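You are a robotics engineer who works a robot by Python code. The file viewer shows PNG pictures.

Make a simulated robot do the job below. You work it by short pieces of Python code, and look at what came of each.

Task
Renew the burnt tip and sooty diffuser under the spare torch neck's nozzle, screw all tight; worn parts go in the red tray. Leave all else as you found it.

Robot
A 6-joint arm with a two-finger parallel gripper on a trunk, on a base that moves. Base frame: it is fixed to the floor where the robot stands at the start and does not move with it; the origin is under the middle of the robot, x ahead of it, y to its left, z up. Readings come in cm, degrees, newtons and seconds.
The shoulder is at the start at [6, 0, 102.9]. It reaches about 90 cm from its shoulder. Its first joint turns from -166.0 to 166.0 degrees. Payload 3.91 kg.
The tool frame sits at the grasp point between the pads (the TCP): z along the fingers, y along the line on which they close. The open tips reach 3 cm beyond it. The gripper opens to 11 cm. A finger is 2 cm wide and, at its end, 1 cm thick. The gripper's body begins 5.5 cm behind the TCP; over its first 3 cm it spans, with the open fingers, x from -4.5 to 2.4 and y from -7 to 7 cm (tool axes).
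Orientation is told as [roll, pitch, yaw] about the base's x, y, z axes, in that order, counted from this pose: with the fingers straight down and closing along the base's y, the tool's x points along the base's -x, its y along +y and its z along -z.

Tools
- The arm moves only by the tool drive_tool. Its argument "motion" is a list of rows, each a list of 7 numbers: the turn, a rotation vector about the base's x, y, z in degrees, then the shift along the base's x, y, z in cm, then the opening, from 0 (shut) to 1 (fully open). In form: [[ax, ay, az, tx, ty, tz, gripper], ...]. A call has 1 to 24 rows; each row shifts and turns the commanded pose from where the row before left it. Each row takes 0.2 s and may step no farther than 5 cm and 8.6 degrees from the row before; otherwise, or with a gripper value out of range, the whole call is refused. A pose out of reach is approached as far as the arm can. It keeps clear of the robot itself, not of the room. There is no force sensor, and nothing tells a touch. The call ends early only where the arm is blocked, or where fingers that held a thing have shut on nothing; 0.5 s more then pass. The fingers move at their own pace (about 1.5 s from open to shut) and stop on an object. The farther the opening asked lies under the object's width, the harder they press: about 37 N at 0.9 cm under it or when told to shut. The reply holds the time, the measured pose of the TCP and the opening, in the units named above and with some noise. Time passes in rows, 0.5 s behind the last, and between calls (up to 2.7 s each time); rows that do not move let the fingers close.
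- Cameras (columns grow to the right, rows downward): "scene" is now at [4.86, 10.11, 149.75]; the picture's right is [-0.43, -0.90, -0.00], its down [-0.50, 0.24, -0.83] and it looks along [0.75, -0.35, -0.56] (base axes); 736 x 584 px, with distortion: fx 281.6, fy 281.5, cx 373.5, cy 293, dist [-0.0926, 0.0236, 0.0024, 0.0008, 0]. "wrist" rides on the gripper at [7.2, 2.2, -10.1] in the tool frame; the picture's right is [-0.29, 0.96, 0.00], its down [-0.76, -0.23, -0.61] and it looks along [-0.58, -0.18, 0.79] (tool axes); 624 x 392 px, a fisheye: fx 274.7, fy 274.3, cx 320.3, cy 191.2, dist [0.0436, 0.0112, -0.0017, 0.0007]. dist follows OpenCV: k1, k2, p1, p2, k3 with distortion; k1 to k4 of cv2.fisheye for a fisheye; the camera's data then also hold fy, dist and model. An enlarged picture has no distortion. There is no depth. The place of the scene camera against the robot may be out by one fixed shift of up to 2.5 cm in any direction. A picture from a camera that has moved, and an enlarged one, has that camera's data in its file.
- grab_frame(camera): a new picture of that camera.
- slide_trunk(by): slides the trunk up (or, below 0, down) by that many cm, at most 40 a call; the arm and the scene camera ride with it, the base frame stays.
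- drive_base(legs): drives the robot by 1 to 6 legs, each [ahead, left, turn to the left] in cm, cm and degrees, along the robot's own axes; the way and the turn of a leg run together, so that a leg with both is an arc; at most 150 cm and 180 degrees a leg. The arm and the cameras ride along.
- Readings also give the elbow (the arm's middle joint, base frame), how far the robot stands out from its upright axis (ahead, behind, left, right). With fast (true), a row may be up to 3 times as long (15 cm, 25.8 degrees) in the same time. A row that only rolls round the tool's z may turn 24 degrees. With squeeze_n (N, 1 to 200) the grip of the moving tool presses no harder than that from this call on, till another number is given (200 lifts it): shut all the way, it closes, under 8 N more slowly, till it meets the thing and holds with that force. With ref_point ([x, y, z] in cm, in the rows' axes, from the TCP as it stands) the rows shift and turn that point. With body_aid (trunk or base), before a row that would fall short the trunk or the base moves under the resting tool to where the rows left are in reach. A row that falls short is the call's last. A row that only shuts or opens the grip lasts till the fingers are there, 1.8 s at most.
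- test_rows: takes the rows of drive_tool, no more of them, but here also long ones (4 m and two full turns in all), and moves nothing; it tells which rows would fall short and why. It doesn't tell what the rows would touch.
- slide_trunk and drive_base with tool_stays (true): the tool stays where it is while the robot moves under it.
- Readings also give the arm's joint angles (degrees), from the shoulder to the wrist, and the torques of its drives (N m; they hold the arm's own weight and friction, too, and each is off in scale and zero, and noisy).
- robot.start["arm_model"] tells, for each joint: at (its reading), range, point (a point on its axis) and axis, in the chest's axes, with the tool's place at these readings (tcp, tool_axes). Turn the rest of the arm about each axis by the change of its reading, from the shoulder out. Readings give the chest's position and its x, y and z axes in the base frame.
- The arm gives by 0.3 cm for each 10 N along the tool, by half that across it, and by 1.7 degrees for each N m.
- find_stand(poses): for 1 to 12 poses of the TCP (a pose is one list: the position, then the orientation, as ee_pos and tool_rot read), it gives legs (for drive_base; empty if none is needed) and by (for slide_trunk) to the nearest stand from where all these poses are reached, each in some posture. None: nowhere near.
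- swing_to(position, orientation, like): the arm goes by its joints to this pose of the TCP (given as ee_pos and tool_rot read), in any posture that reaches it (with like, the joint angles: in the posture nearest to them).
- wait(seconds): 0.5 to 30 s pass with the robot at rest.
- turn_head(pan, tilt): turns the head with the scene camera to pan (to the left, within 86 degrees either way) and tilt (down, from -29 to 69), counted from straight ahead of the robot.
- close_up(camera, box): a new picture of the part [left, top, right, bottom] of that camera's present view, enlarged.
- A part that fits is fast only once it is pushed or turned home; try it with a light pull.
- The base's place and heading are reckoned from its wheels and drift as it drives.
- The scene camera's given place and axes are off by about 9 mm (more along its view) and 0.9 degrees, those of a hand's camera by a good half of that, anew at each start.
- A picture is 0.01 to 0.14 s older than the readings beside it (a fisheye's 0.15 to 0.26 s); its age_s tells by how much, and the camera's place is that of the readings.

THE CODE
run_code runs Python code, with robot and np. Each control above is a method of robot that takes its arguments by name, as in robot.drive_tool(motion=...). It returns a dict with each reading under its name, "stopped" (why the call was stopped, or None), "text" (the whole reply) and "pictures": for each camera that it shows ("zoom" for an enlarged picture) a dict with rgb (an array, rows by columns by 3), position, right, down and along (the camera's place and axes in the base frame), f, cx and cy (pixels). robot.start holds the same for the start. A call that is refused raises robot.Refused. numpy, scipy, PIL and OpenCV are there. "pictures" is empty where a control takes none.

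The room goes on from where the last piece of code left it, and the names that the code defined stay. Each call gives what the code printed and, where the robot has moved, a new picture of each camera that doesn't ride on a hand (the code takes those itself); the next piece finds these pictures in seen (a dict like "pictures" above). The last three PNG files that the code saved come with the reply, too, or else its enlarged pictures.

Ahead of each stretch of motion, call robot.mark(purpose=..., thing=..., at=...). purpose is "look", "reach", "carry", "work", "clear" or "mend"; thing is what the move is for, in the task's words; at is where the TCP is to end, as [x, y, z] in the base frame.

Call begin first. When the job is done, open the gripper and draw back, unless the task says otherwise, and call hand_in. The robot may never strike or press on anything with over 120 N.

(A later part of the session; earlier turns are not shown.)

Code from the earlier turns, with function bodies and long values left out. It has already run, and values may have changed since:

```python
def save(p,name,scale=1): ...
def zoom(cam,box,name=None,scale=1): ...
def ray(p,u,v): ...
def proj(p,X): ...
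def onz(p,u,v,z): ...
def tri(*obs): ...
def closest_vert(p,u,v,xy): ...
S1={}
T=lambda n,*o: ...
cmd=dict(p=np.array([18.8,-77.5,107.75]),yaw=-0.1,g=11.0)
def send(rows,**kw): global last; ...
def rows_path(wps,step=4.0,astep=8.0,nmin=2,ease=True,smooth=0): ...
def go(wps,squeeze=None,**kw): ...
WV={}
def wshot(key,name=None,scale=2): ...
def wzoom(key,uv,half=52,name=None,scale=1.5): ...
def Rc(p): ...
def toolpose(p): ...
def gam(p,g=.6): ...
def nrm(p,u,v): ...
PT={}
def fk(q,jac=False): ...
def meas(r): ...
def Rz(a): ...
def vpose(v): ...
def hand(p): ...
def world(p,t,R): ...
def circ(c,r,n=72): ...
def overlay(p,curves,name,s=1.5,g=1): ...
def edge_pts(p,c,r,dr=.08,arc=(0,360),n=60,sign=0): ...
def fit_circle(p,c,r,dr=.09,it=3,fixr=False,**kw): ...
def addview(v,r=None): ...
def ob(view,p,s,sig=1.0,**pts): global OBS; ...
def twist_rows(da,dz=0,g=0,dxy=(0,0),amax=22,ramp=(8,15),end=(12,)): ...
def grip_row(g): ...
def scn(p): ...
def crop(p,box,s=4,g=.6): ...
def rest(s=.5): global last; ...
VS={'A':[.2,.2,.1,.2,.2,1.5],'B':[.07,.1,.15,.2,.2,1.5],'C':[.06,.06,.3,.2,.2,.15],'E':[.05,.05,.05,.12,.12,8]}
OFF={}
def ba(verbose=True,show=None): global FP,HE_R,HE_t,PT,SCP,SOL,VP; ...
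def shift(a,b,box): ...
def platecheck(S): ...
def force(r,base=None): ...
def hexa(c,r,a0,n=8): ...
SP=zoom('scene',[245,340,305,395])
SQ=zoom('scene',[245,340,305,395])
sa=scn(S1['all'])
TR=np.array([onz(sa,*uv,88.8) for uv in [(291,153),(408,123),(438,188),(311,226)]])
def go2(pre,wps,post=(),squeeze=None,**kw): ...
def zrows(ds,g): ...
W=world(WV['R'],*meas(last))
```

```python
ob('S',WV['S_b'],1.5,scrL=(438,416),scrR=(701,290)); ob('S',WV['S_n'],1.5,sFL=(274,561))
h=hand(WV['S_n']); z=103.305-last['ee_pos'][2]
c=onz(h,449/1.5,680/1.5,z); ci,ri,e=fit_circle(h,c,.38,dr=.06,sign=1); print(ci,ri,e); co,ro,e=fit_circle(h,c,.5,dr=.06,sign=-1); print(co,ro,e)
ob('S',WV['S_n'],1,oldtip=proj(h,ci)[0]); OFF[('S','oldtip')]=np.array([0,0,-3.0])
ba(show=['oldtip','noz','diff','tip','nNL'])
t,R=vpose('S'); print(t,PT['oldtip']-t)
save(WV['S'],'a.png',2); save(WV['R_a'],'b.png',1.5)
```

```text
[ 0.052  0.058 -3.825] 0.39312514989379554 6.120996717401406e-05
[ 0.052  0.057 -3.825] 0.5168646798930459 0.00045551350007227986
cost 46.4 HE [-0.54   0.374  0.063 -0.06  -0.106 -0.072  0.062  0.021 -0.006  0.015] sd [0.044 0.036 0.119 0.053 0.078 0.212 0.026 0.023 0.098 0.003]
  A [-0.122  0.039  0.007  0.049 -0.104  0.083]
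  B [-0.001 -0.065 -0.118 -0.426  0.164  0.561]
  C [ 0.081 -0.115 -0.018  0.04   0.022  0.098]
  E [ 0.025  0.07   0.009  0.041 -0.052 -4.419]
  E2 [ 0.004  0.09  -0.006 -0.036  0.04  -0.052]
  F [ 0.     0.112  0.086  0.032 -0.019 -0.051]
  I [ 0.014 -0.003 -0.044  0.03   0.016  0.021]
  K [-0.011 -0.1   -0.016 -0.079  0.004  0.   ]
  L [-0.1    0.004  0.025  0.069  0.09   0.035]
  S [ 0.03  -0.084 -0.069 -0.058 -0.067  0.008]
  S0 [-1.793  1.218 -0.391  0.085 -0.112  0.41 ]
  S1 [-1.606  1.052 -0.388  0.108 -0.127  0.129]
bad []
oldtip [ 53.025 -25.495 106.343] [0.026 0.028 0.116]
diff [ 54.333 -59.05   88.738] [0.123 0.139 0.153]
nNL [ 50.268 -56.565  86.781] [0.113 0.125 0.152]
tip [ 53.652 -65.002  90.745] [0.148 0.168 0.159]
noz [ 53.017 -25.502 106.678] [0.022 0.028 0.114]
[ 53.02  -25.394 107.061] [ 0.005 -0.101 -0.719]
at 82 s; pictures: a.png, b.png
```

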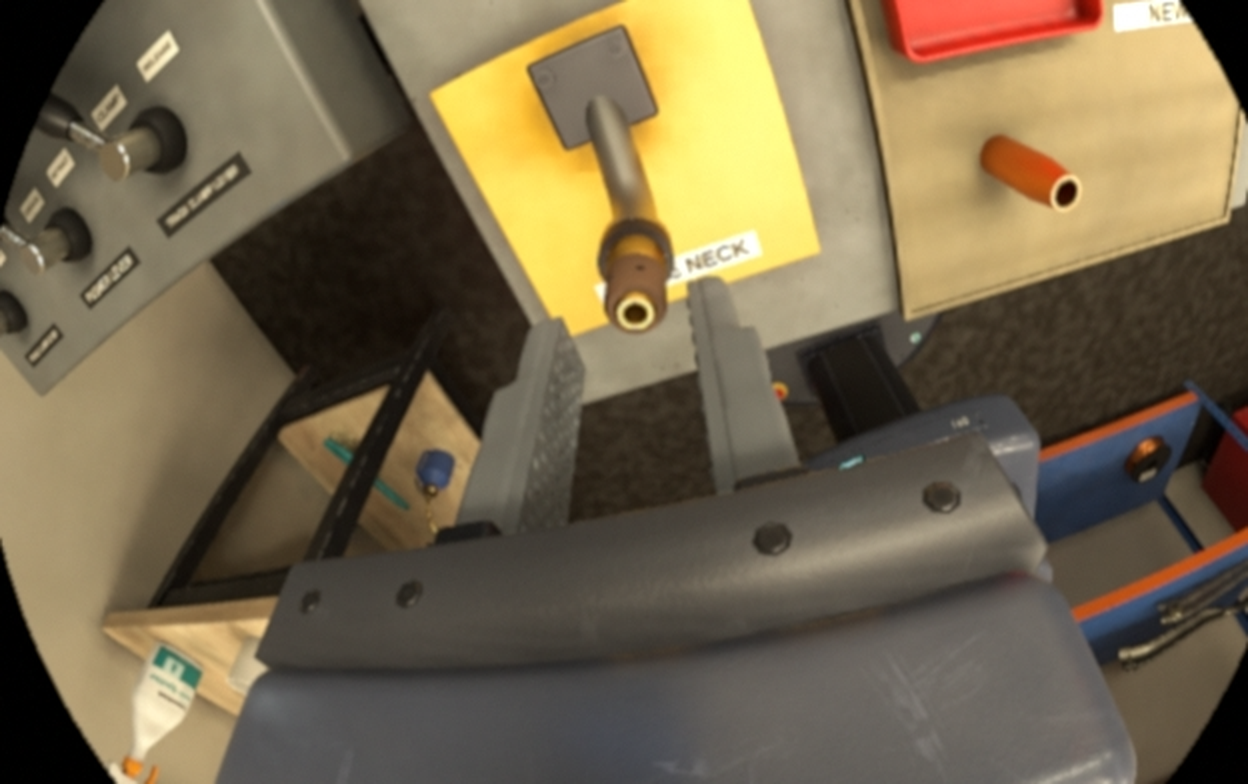

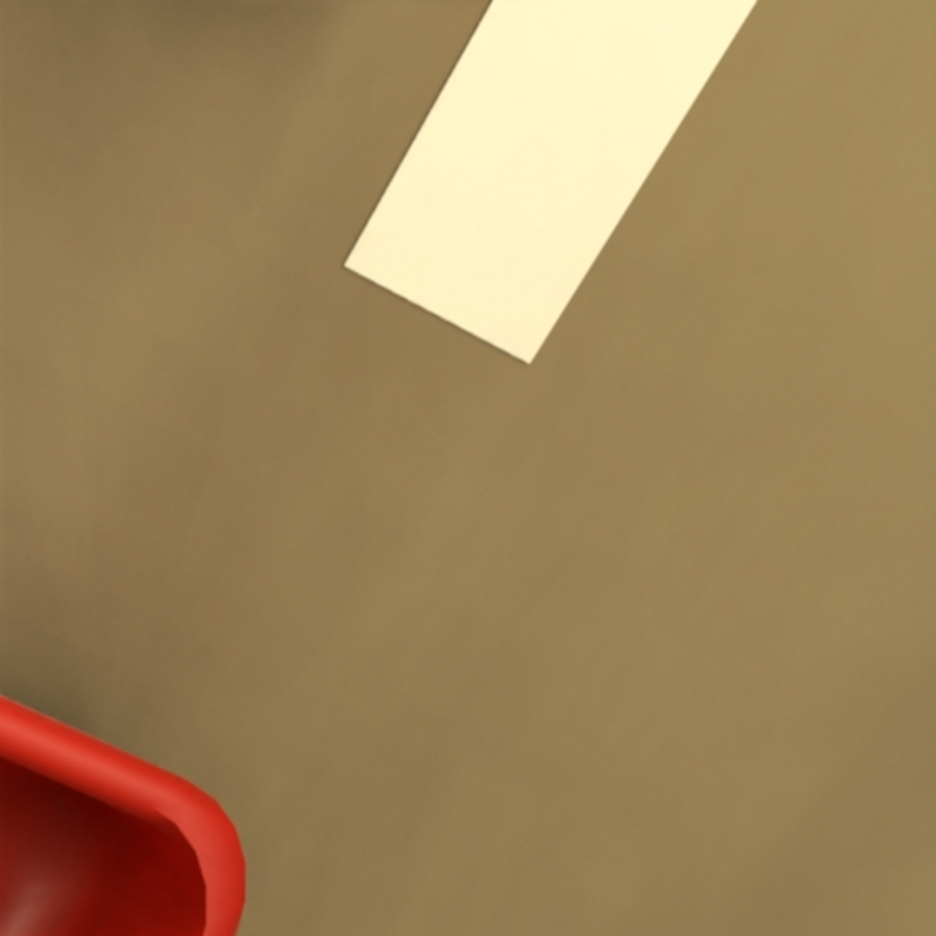

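```python
ob('R',WV['R_a'],1.5,nNL=(530,363.5),nFL=(344.5,265)); VS['R']=[.08,.08,.08,.12,.12,.12]
for v in ('E2','F','K','L','S'): VS[v]=[.07,.08,.07,.1,.1,.1]
r=go([(53.02,-25.55,104.78,170,2.9)],step=1.1,nmin=3)
r=send(grip_row(0),squeeze_n=28)
wzoom('T_n',(320,165),half=52); ST=zoom('scene',[245,340,305,395])
robot.mark(purpose='work',thing='sooty diffuser',at=[53.0,-25.53,108])
r=send(zrows((.2,.25),0))
wzoom('U_n',(320,165),half=52); SU=zoom('scene',[245,340,305,395]); platecheck(SU)
save(np.hstack([gam(WV['T_n']),gam(WV['U_n'])]),'a.png')
save(np.hstack([crop(ST,(240,100,440,360),3),crop(SU,(240,100,440,360),3)]),'c.png')
```

```text
t 82.6 cmd [ 53.02 -25.55 104.78] 170.0 | ee [53.0, -25.46, 104.65] [0.2, 0.0, 169.9] w 2.96 j7 -153.8 tq [-1.48, -14.62, 0.52, -8.18, -0.18, 0.07, 0.07]  
t 83.7 cmd [ 53.02 -25.55 104.78] 170.0 | ee [53.14, -25.6, 104.7] [0.1, -0.1, 169.9] w 1.84 j7 -154.0 tq [-0.71, -14.13, 0.5, -8.43, -0.33, 0.23, 0.01]  
t 84.3 cmd [ 53.02 -25.55 105.23] 170.0 | ee [52.89, -25.49, 105.26] [0.1, 0.0, 169.9] w 1.84 j7 -154.0 tq [-1.43, -14.82, 0.63, -8.28, -0.12, 0.33, 0.05]  
card [-0.07  0.18] block [-0.48  0.36] plate corner [-0.47  0.37]
at 84 s; pictures: scene, a.png, c.png
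```

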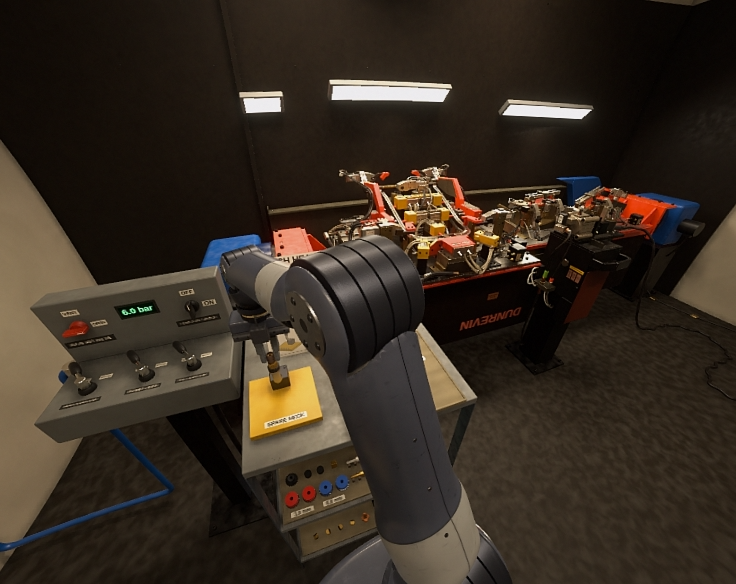

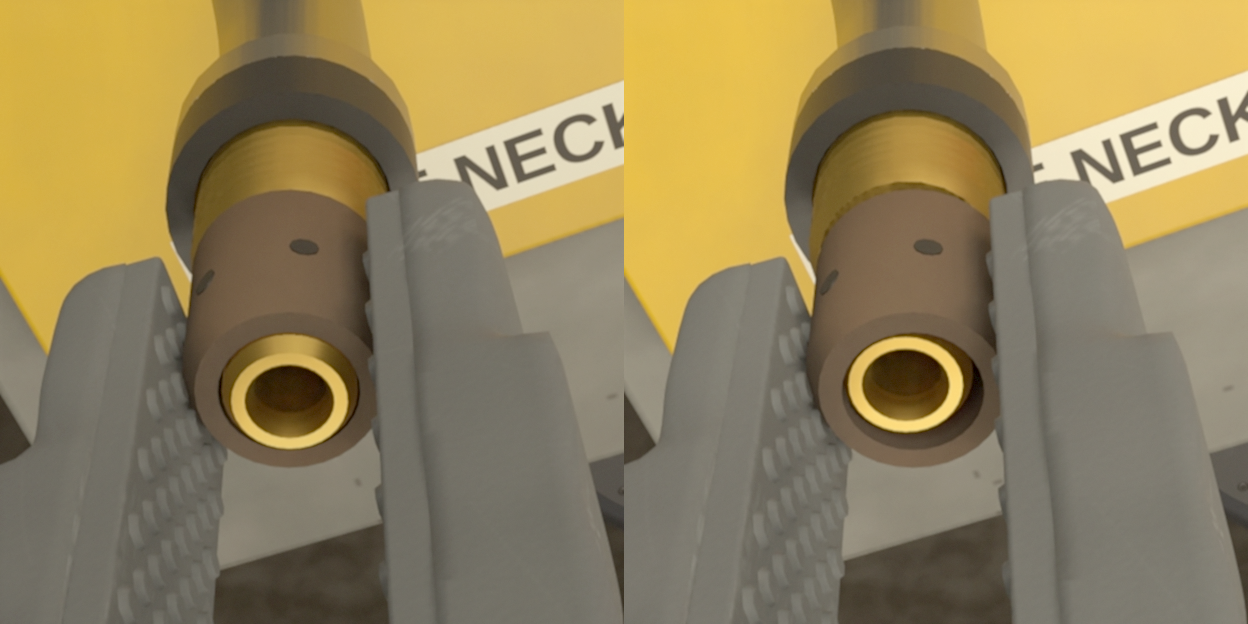

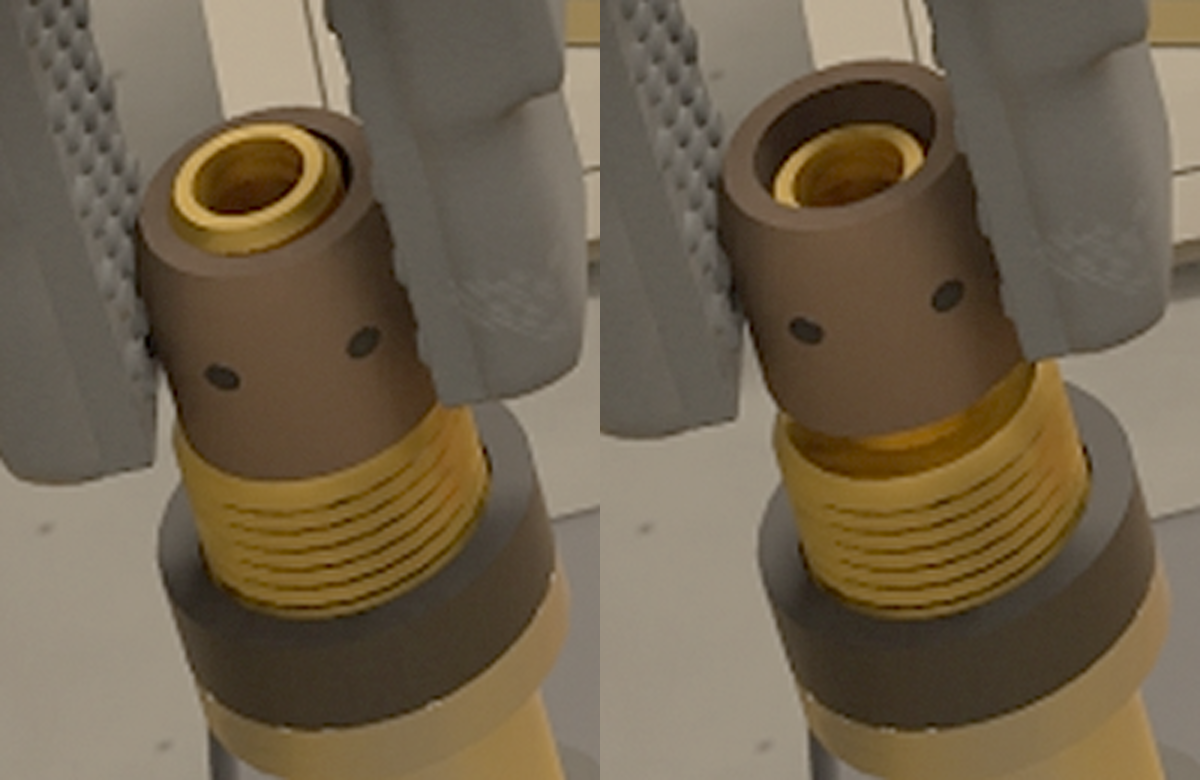

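```python
robot.mark(purpose='carry',thing='sooty diffuser',at=[57,-51,90.7])
r=go2(zrows((.7,1.0,1.3),0),[(53.3,-27.5,109.8,168,0),(56.6,-47,105,140,0),(57,-51,98,140,0),(57,-51,94,140,0)],smooth=2,step=3.6)
wshot('V','a.png')
SV=zoom('scene',[245,340,305,395],'c.png'); SV2=zoom('scene',[325,330,395,400],'b.png')
```

```text
t 88.1 cmd [ 57. -51.  94.] 140.0 | ee [57.07, -51.23, 94.03] [0.1, -0.2, 139.9] w 1.84 j7 -153.4 tq [-1.31, -17.28, 0.33, -7.94, -0.1, 0.15, 0.05]
at 88 s; pictures: scene, a.png, c.png, b.png
```

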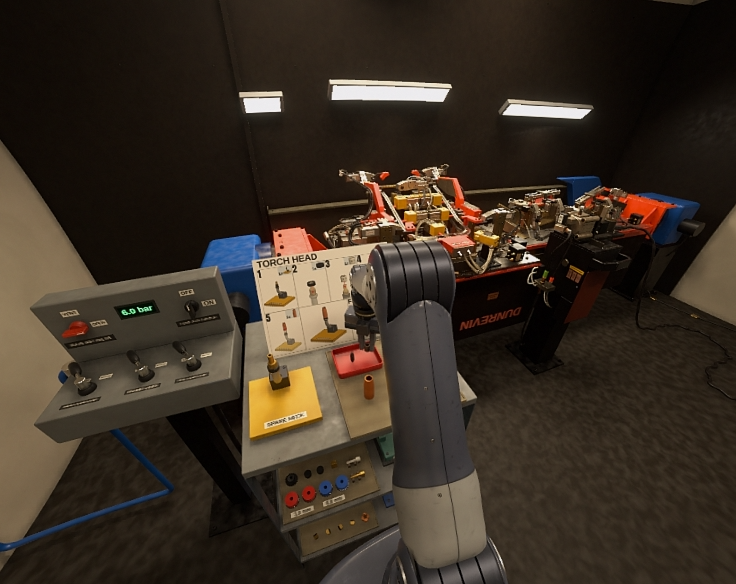

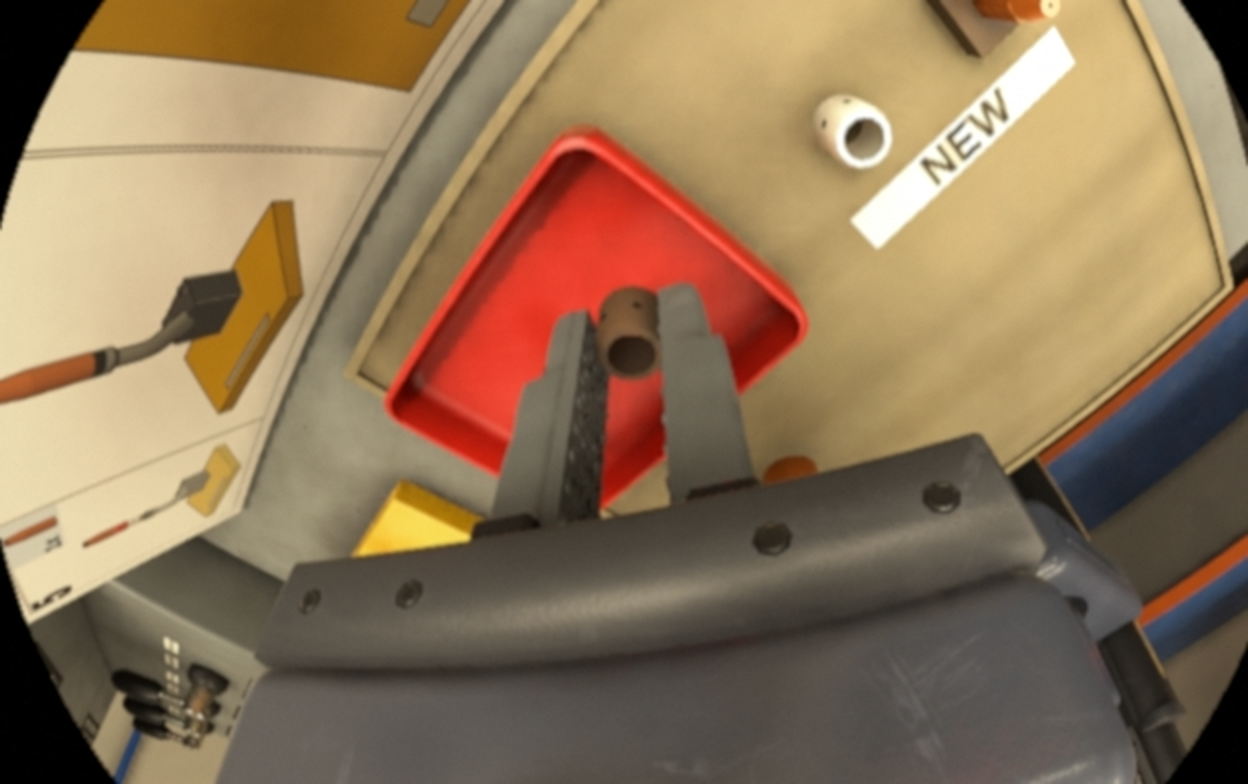

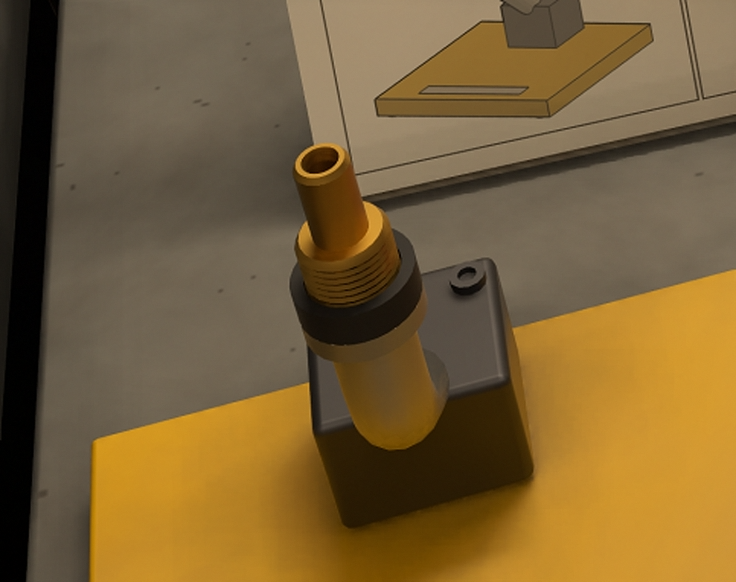

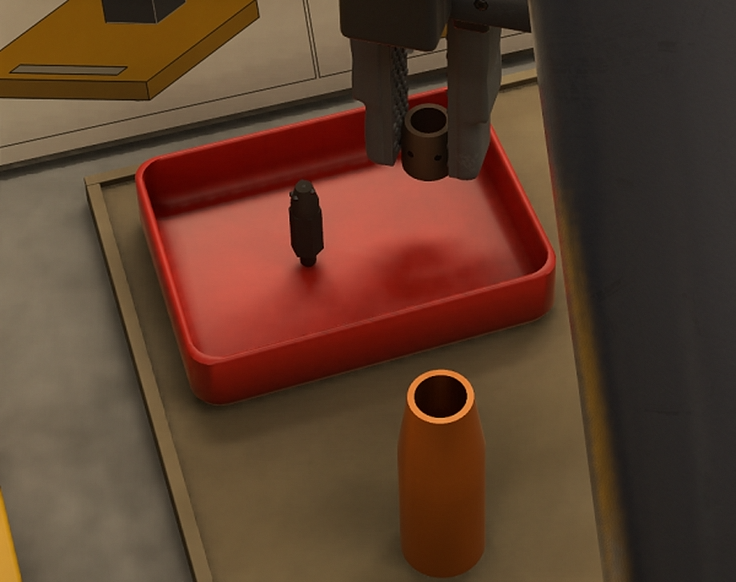

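```python
r=send([[0,0,0,0,.1,-1.3,0]]+zrows((-1.1,-.6,-.35),0))
robot.mark(purpose='clear',thing='sooty diffuser',at=[57,-51,95])
r=send(grip_row(3.0)); addview('W'); VS['W']=[.07,.08,.07,.1,.1,.1]
wshot('W','a.png')
W=world(WV['W'],*meas(last)); uv={n:proj(W,PT[n])[0].round() for n in ('diff','tip','nNL','nFR')}; print(uv)
wzoom('W_d',(uv['diff']+uv['nNL'])/2,half=52,name='b.png'); wzoom('W_t',(uv['tip']+uv['nFR'])/2,half=40,name='c.png');
```

```text
t 89.1 cmd [ 57.   -50.9   90.65] 140.0 | ee [56.92, -50.94, 90.83] [0.1, -0.3, 139.8] w 1.84 j7 -153.2 tq [-1.66, -13.61, 0.39, -6.17, -0.2, -0.45, 0.08]  
t 90.0 cmd [ 57.   -50.9   90.65] 140.0 | ee [57.03, -50.89, 90.48] [0.2, -0.3, 139.8] w 3.05 j7 -153.1 tq [-1.31, -17.87, 0.52, -6.94, -0.11, 0.13, 0.0]  
{'diff': array([460.,  82.]), 'tip': array([576.,   4.]), 'nNL': array([460., 144.]), 'nFR': array([564.,  16.])}
at 90 s; pictures: scene, a.png, b.png, c.png
```

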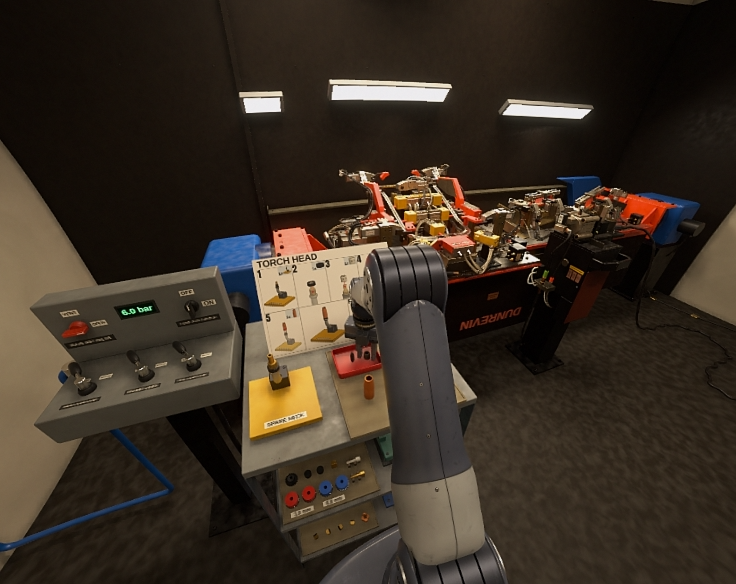

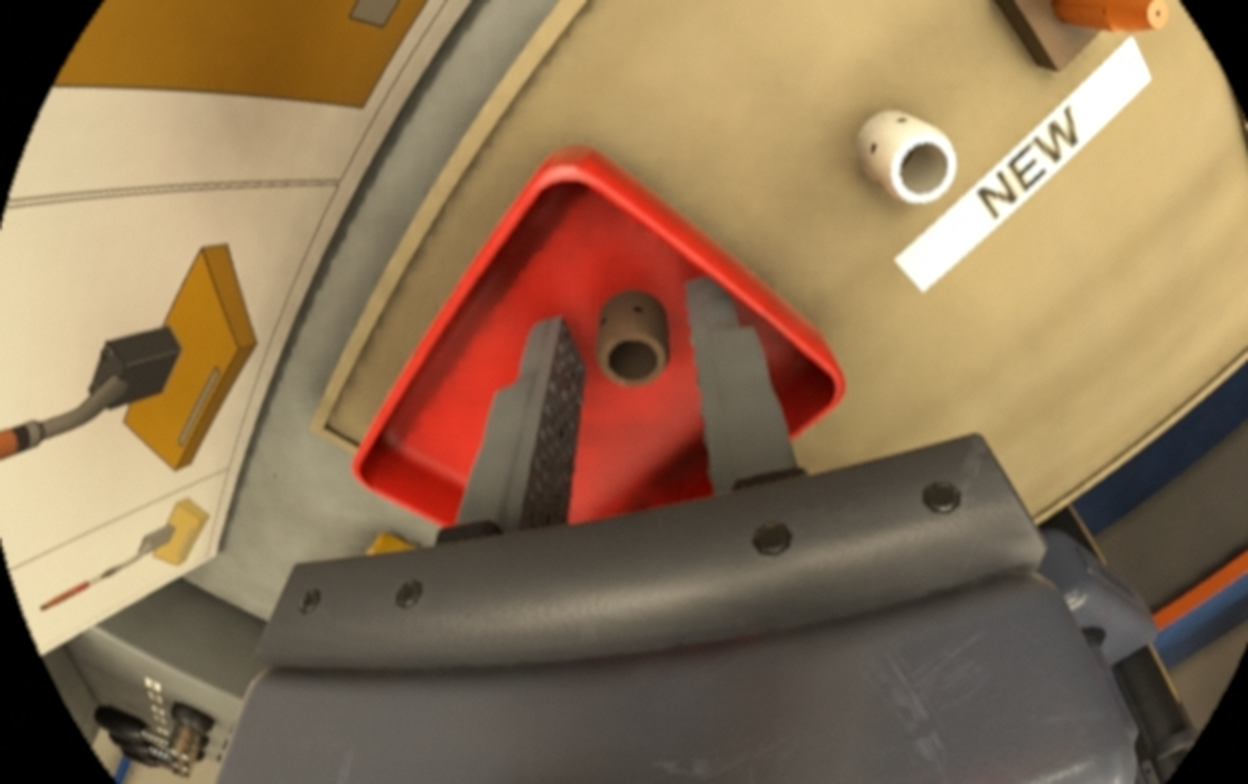

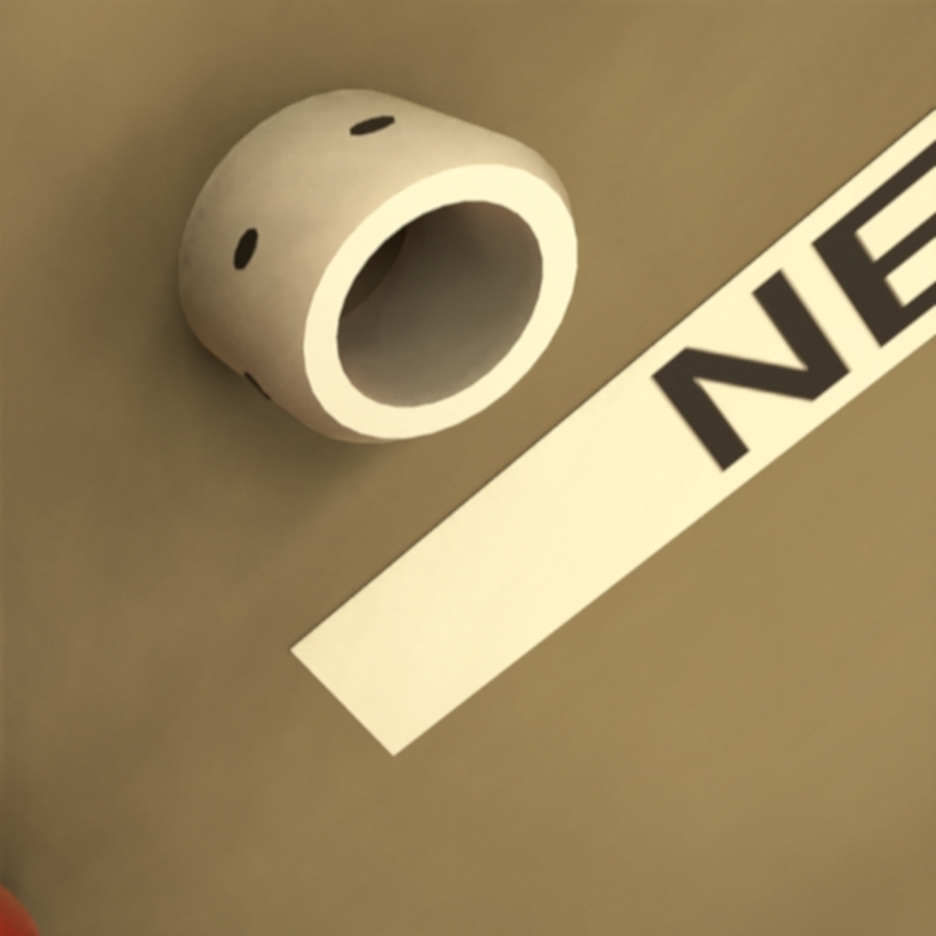

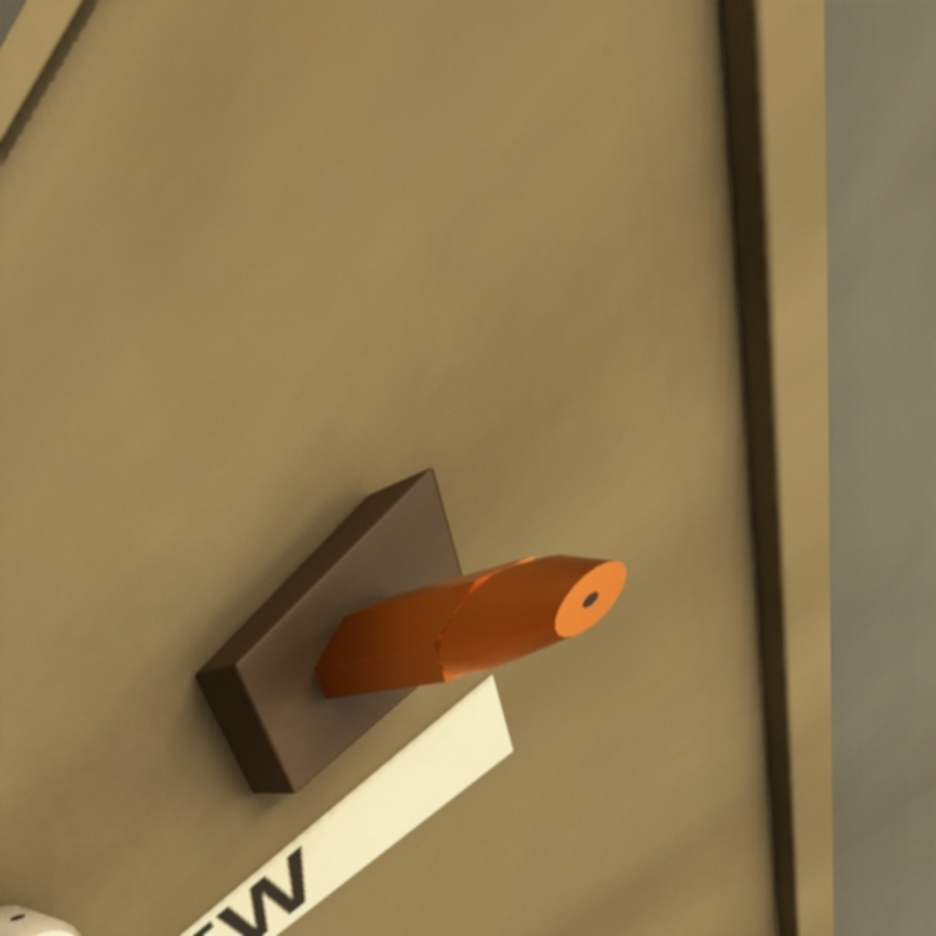

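```python
ob('W',WV['W_d'],1.5,nFL=(290,650),nNL=(394,756))
h=hand(WV['W_d']); z=88.74-last['ee_pos'][2]
c=onz(h,440/1.5,303/1.5,z); ci,ri,e=fit_circle(h,c,.66,dr=.08,sign=1); print(ci,ri,e); print(fit_circle(h,c,.87,dr=.08,sign=-1))
ob('W',WV['W_d'],1,diff=proj(h,ci)[0])
ob('W',WV['W_t'],1.5,sig=1.7,tip=(590,599.5),nFR=(492,674),nNR=(513,750),bFL=(237,664),bNL=(294,793),bFR=(432,468),bFLb=(196,675))
ba(show=['oldtip','noz','diff','tip','nNL','bNL'])
Wt=world(WV['W_t'],*vpose('W'))
for uv in [(345,617),(314,668),(326,697)]:
    d=onz(Wt,uv[0]/1.5,uv[1]/1.5,PT['tip'][2]-3)[:2]-PT['tip'][:2]; print(np.linalg.norm(d),np.degrees(np.arctan2(d[1],d[0])))
D=PT['diff']
robot.mark(purpose='reach',thing='new diffuser',at=[float(D[0]),float(D[1]),90.3])
r=go2(zrows((1.2,2.2),3.0),[(56.6,-52.2,95.5,140,3.1),(D[0],D[1]+.5,95.5,140,3.2),(D[0],D[1],92.3,140,3.2)],smooth=2,step=2.6)
rest(); addview('X'); VS['X']=[.07,.08,.07,.1,.1,.1]
wshot('X'); wzoom('X_n',(320,140),half=52,name='a.png'); wzoom('X_l',(400,100),half=80,name='b.png');
```

```text
[-3.069  8.036 -1.74 ] 0.6359604131405399 0.00044420904933584193
(array([-3.069,  8.035, -1.74 ]), np.float64(0.8475154379732773), 0.0004779142151156712)
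cost 37.5 HE [-0.528  0.38   0.047 -0.07  -0.118 -0.147  0.059  0.018 -0.003  0.014] sd [0.046 0.03  0.12  0.051 0.071 0.146 0.026 0.023 0.098 0.003]
  A [-0.131  0.047  0.008  0.042 -0.105  0.069]
  B [-0.007 -0.067 -0.11  -0.448  0.163  0.547]
  C [ 0.073 -0.12   0.     0.018  0.02   0.088]
  E [ 0.02   0.072  0.021  0.025 -0.045 -4.43 ]
  E2 [-0.002  0.092  0.014 -0.044  0.047 -0.063]
  F [-0.007  0.108  0.107  0.008 -0.013 -0.064]
  I [-0.01   0.033  0.002  0.038  0.018  0.028]
  K [-0.031 -0.12  -0.037 -0.051 -0.014 -0.004]
  L [-0.112 -0.006  0.027  0.071  0.08   0.031]
  R [-0.011  0.025 -0.006  0.008 -0.001 -0.01 ]
  S [ 0.018 -0.096 -0.081 -0.041 -0.063  0.008]
  W [ 0.026  0.001 -0.037  0.008  0.012  0.031]
  S0 [-1.67   1.25  -0.457  0.063 -0.115  0.325]
  S1 [-1.538  1.156 -0.45   0.083 -0.134  0.038]
bad []
oldtip [ 53.015 -25.501 106.348] [0.032 0.034 0.121]
diff [ 54.265 -58.98   88.817] [0.07  0.068 0.123]
nNL [ 50.21  -56.505  86.855] [0.066 0.062 0.123]
bNL [ 52.451 -63.519  87.779] [0.083 0.083 0.126]
tip [ 53.58  -64.942  90.807] [0.088 0.091 0.128]
noz [ 53.01  -25.502 106.695] [0.029 0.034 0.118]
0.5406541119779266 -7.070188008986341
0.56850449930314 55.22407838385015
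0.5669191203874564 112.03338715775408
t 92.1 cmd [ 54.265 -58.98   92.3  ] 140.0 | ee [53.91, -58.74, 92.22] [0.2, -0.3, 139.9] w 3.05 j7 -162.4 tq [-1.01, -16.96, 0.53, -7.41, -0.19, 0.03, 0.03]  
t 92.6 | ee [53.91, -58.74, 92.24] [0.2, -0.3, 139.8] w 3.05 q [22.2, 44.8, 0.0, 72.4, 0.0, 63.1, -162.4] tq [-1.5, -17.36, 0.34, -7.39, -0.14, 0.13, 0.07]
at 93 s; pictures: scene, a.png, b.png
```

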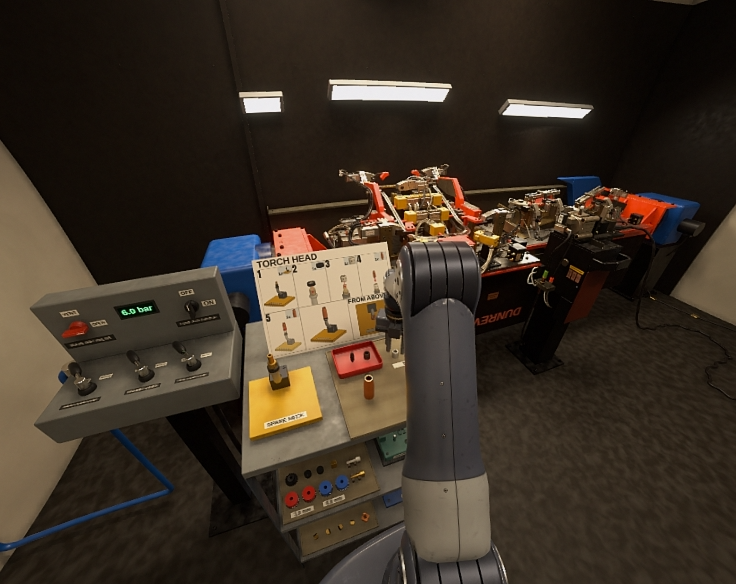

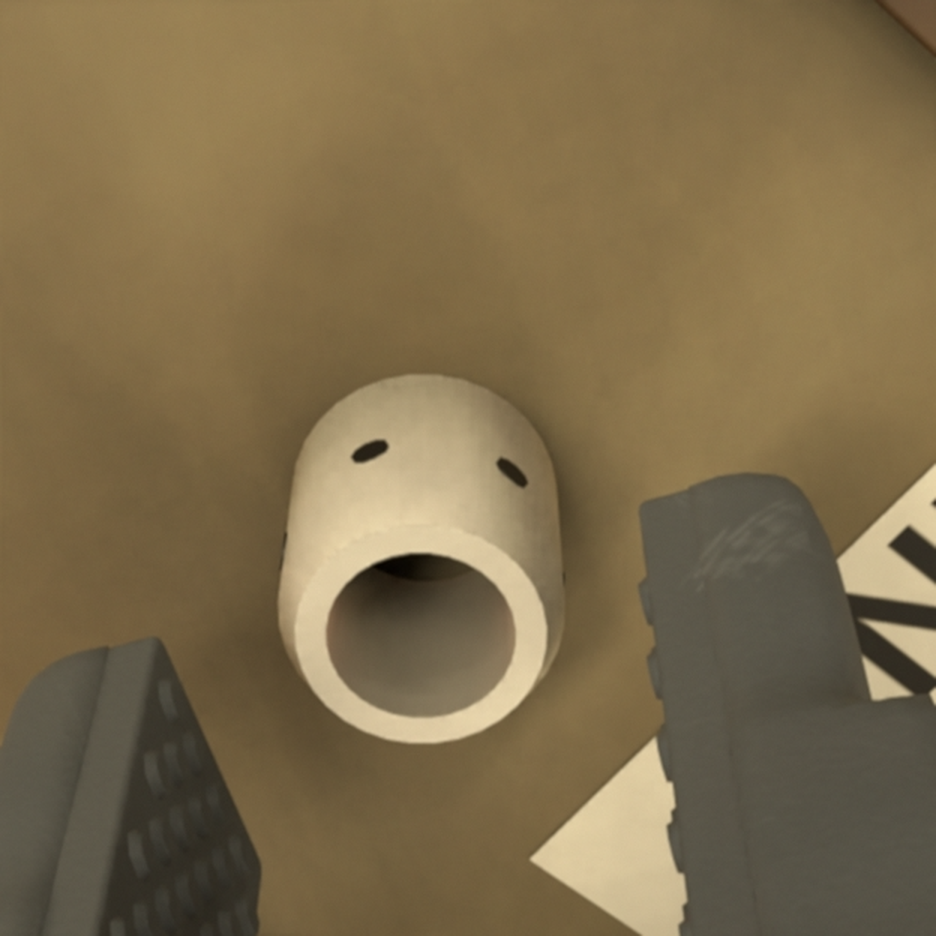

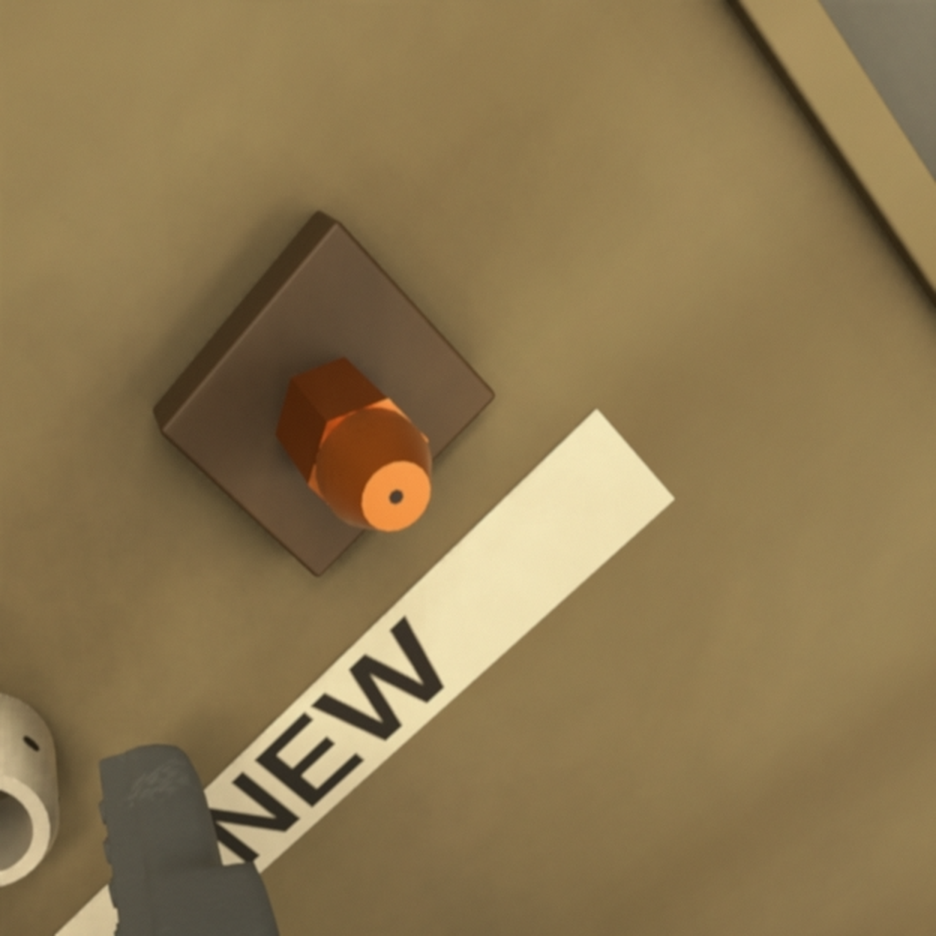

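```python
h=hand(WV['X_n']); z=PT['diff'][2]-last['ee_pos'][2]
c=onz(h,421/1.5,636/1.5,z); ci,ri,e=fit_circle(h,c,.635,dr=.06,sign=1); print(ci,ri,e)
ob('X',WV['X_n'],1,diff=proj(h,ci)[0]); ob('X',WV['X_n'],1.5,nFL=(529,859))
ob('X',WV['X_l'],1.5,sig=1.5,tip=(396,496.5),nFR=(597,408),nNR=(675,498),bFL=(163,430),bNL=(318,575),bFR=(336,222),bNR=(494,395))
ba(show=['oldtip','diff','tip','nNL','bNL'])
t,R=vpose('X'); print(t,PT['diff']-t)
Wt=world(WV['X_l'],t,R)
for uv in [(389,398),(328,421),(308,483)]:
    d=onz(Wt,uv[0]/1.5,uv[1]/1.5,PT['tip'][2]-1.08)[:2]-PT['tip'][:2]; print(np.linalg.norm(d),np.degrees(np.arctan2(d[1],d[0])))
D=PT['diff']
r=go([(D[0],D[1],90.35,140,2.9)],step=1.0,nmin=3)
rest(); wzoom('Y_n',(320,165),half=52,name='a.png')
h=hand(WV['Y_n']); z=PT['diff'][2]-last['ee_pos'][2]
print(z,proj(h,[0,0,z])*1.5)
```

```text
[-0.217 -0.059 -3.423] 0.630672635572351 0.0002041227060494144
cost 40.6 HE [-0.522  0.397  0.05  -0.07  -0.121 -0.272  0.055  0.02  -0.003  0.014] sd [0.046 0.028 0.119 0.051 0.07  0.127 0.026 0.023 0.098 0.003]
  A [-0.136  0.044 -0.006  0.051 -0.107  0.069]
  B [-0.009 -0.067 -0.118 -0.439  0.162  0.544]
  C [ 0.072 -0.119 -0.002  0.025  0.02   0.086]
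  E [ 0.026  0.068  0.02   0.029 -0.055 -4.426]
  E2 [ 0.006  0.089  0.012 -0.041  0.041 -0.059]
  F [-0.007  0.112  0.104  0.016 -0.013 -0.068]
  I [-0.032  0.064  0.01   0.051  0.022  0.044]
  K [-0.032 -0.121 -0.039 -0.048 -0.013 -0.005]
  L [-0.111 -0.007  0.025  0.074  0.081  0.031]
  R [-0.047  0.054  0.009  0.008  0.011 -0.03 ]
  S [ 0.019 -0.092 -0.086 -0.035 -0.062  0.009]
  W [-0.033  0.037 -0.031  0.008  0.014  0.008]
  X [ 0.093 -0.087 -0.001 -0.    -0.006  0.021]
  S0 [-1.544  1.308 -0.499  0.065 -0.119  0.214]
  S1 [-1.475  1.249 -0.496  0.089 -0.133 -0.072]
bad []
oldtip [ 53.02  -25.5   106.356] [0.032 0.034 0.121]
diff [ 54.196 -58.936  88.85 ] [0.058 0.058 0.12 ]
nNL [ 50.154 -56.455  86.89 ] [0.055 0.053 0.121]
bNL [ 52.38  -63.47   87.812] [0.068 0.068 0.122]
tip [ 53.502 -64.878  90.844] [0.071 0.072 0.122]
[ 54.003 -58.827  92.239] [ 0.193 -0.109 -3.39 ]
0.5840602226609221 -67.06695486490105
0.5793392286787472 -7.626589279518428
0.5805089952573206 51.826364673303075
t 93.6 cmd [ 54.196 -58.936  90.35 ] 140.0 | ee [54.09, -58.83, 90.41] [0.2, -0.3, 139.9] w 3.05 j7 -162.4 tq [-1.69, -16.81, 0.48, -7.71, -0.15, 0.19, 0.11]  
t 94.1 | ee [54.19, -58.99, 90.46] [0.2, -0.3, 139.8] w 3.05 q [22.1, 46.6, 0.0, 72.7, 0.0, 60.9, -162.3] tq [-1.28, -17.37, 0.51, -7.24, -0.11, 0.14, 0.04]
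-1.6101534769122736 [[434.747 590.857]]
at 94 s; pictures: scene, a.png
```

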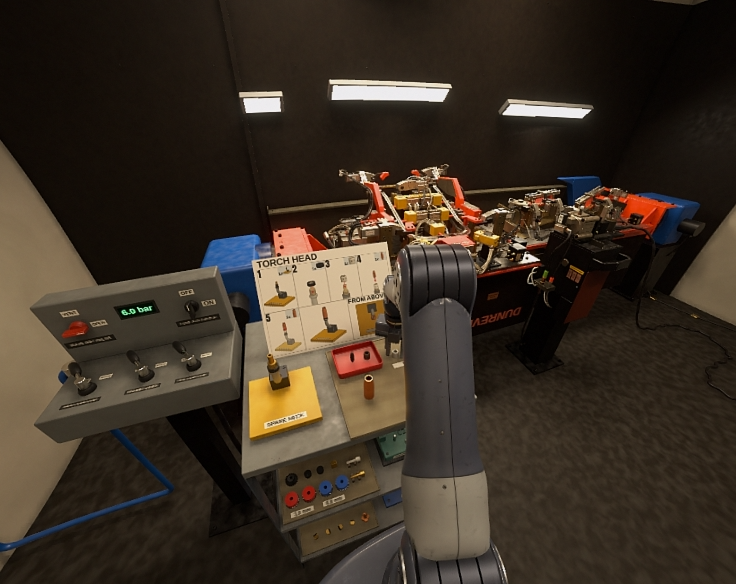

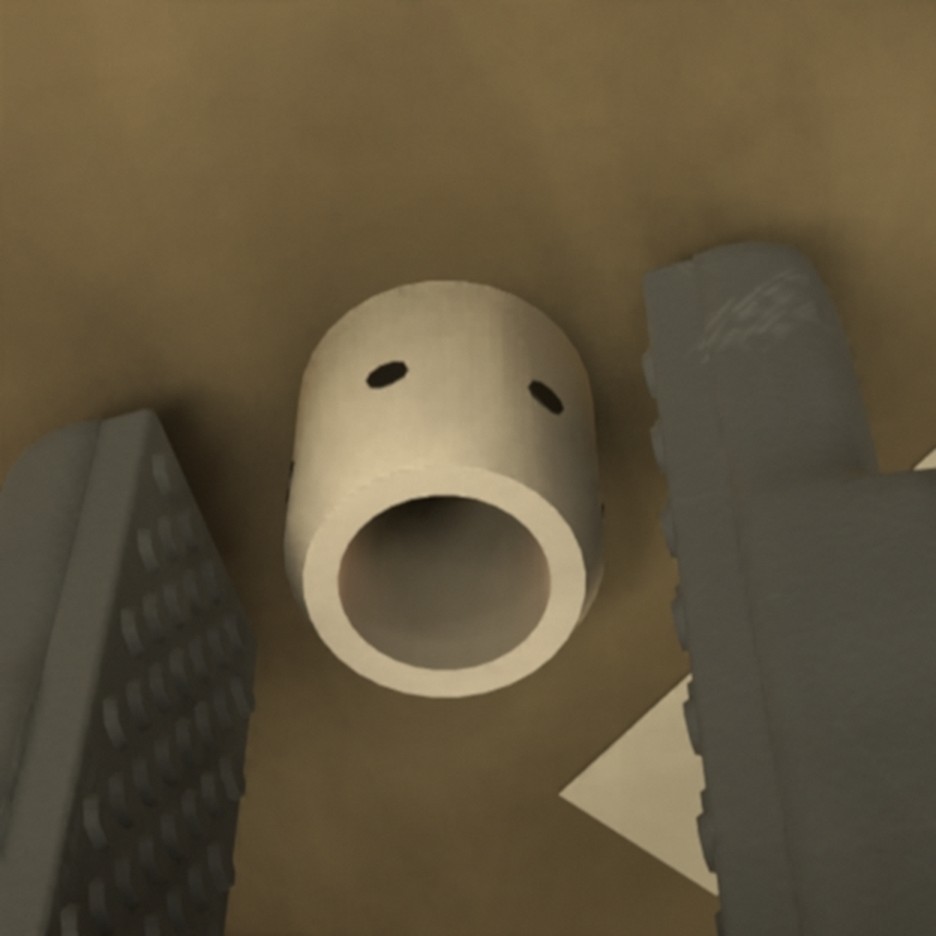

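```python
r=send(grip_row(0),squeeze_n=25)
wzoom('Z_n',(320,165),half=52)
robot.mark(purpose='carry',thing='new diffuser',at=[53.02,-25.52,104.7])
r=go2(zrows((.8,1.8),0),[(54.2,-57.5,98,142,0),(53.8,-44,109,158,0),(53.05,-27,111,174,0),(53.02,-25.52,110,175,0),(53.02,-25.52,108.3,175,0)],post=zrows((-.4,-.2),0),smooth=2,step=3.6)
rest()
wzoom('a_n',(320,150),half=52,name='a.png'); Sa=zoom('scene',[245,330,305,385]); save(crop(Sa,(180,60,480,460),2.5),'b.png')
h=hand(WV['a_n'])
print(fit_circle(h,[-.05,0,-1.6],.635,dr=.1,sign=1,arc=(150,400)))
```

```text
t 95.1 cmd [ 54.196 -58.936  90.35 ] 140.0 | ee [54.16, -58.97, 90.51] [0.1, 0.1, 139.8] w 1.88 j7 -162.2 tq [-1.84, -16.76, 0.3, -6.4, -0.17, 0.2, 0.07]  
t 99.4 cmd [ 53.02 -25.52 107.7 ] 175.0 | ee [53.14, -25.4, 107.6] [0.3, -0.1, 175.1] w 1.88 j7 -159.1 tq [-1.18, -14.97, 0.61, -8.4, -0.03, 0.06, 0.0]  
t 99.9 | ee [53.14, -25.39, 107.62] [0.3, -0.1, 175.1] w 1.88 q [-16.4, 30.8, 0.0, 67.1, -0.2, 82.2, -159.1] tq [-1.53, -14.44, 0.4, -8.75, -0.15, 0.15, 0.04]
(array([-0.112,  0.01 , -1.6  ]), np.float64(0.6293710898166952), 3.30230522285202e-05)
at 100 s; pictures: scene, a.png, b.png
```

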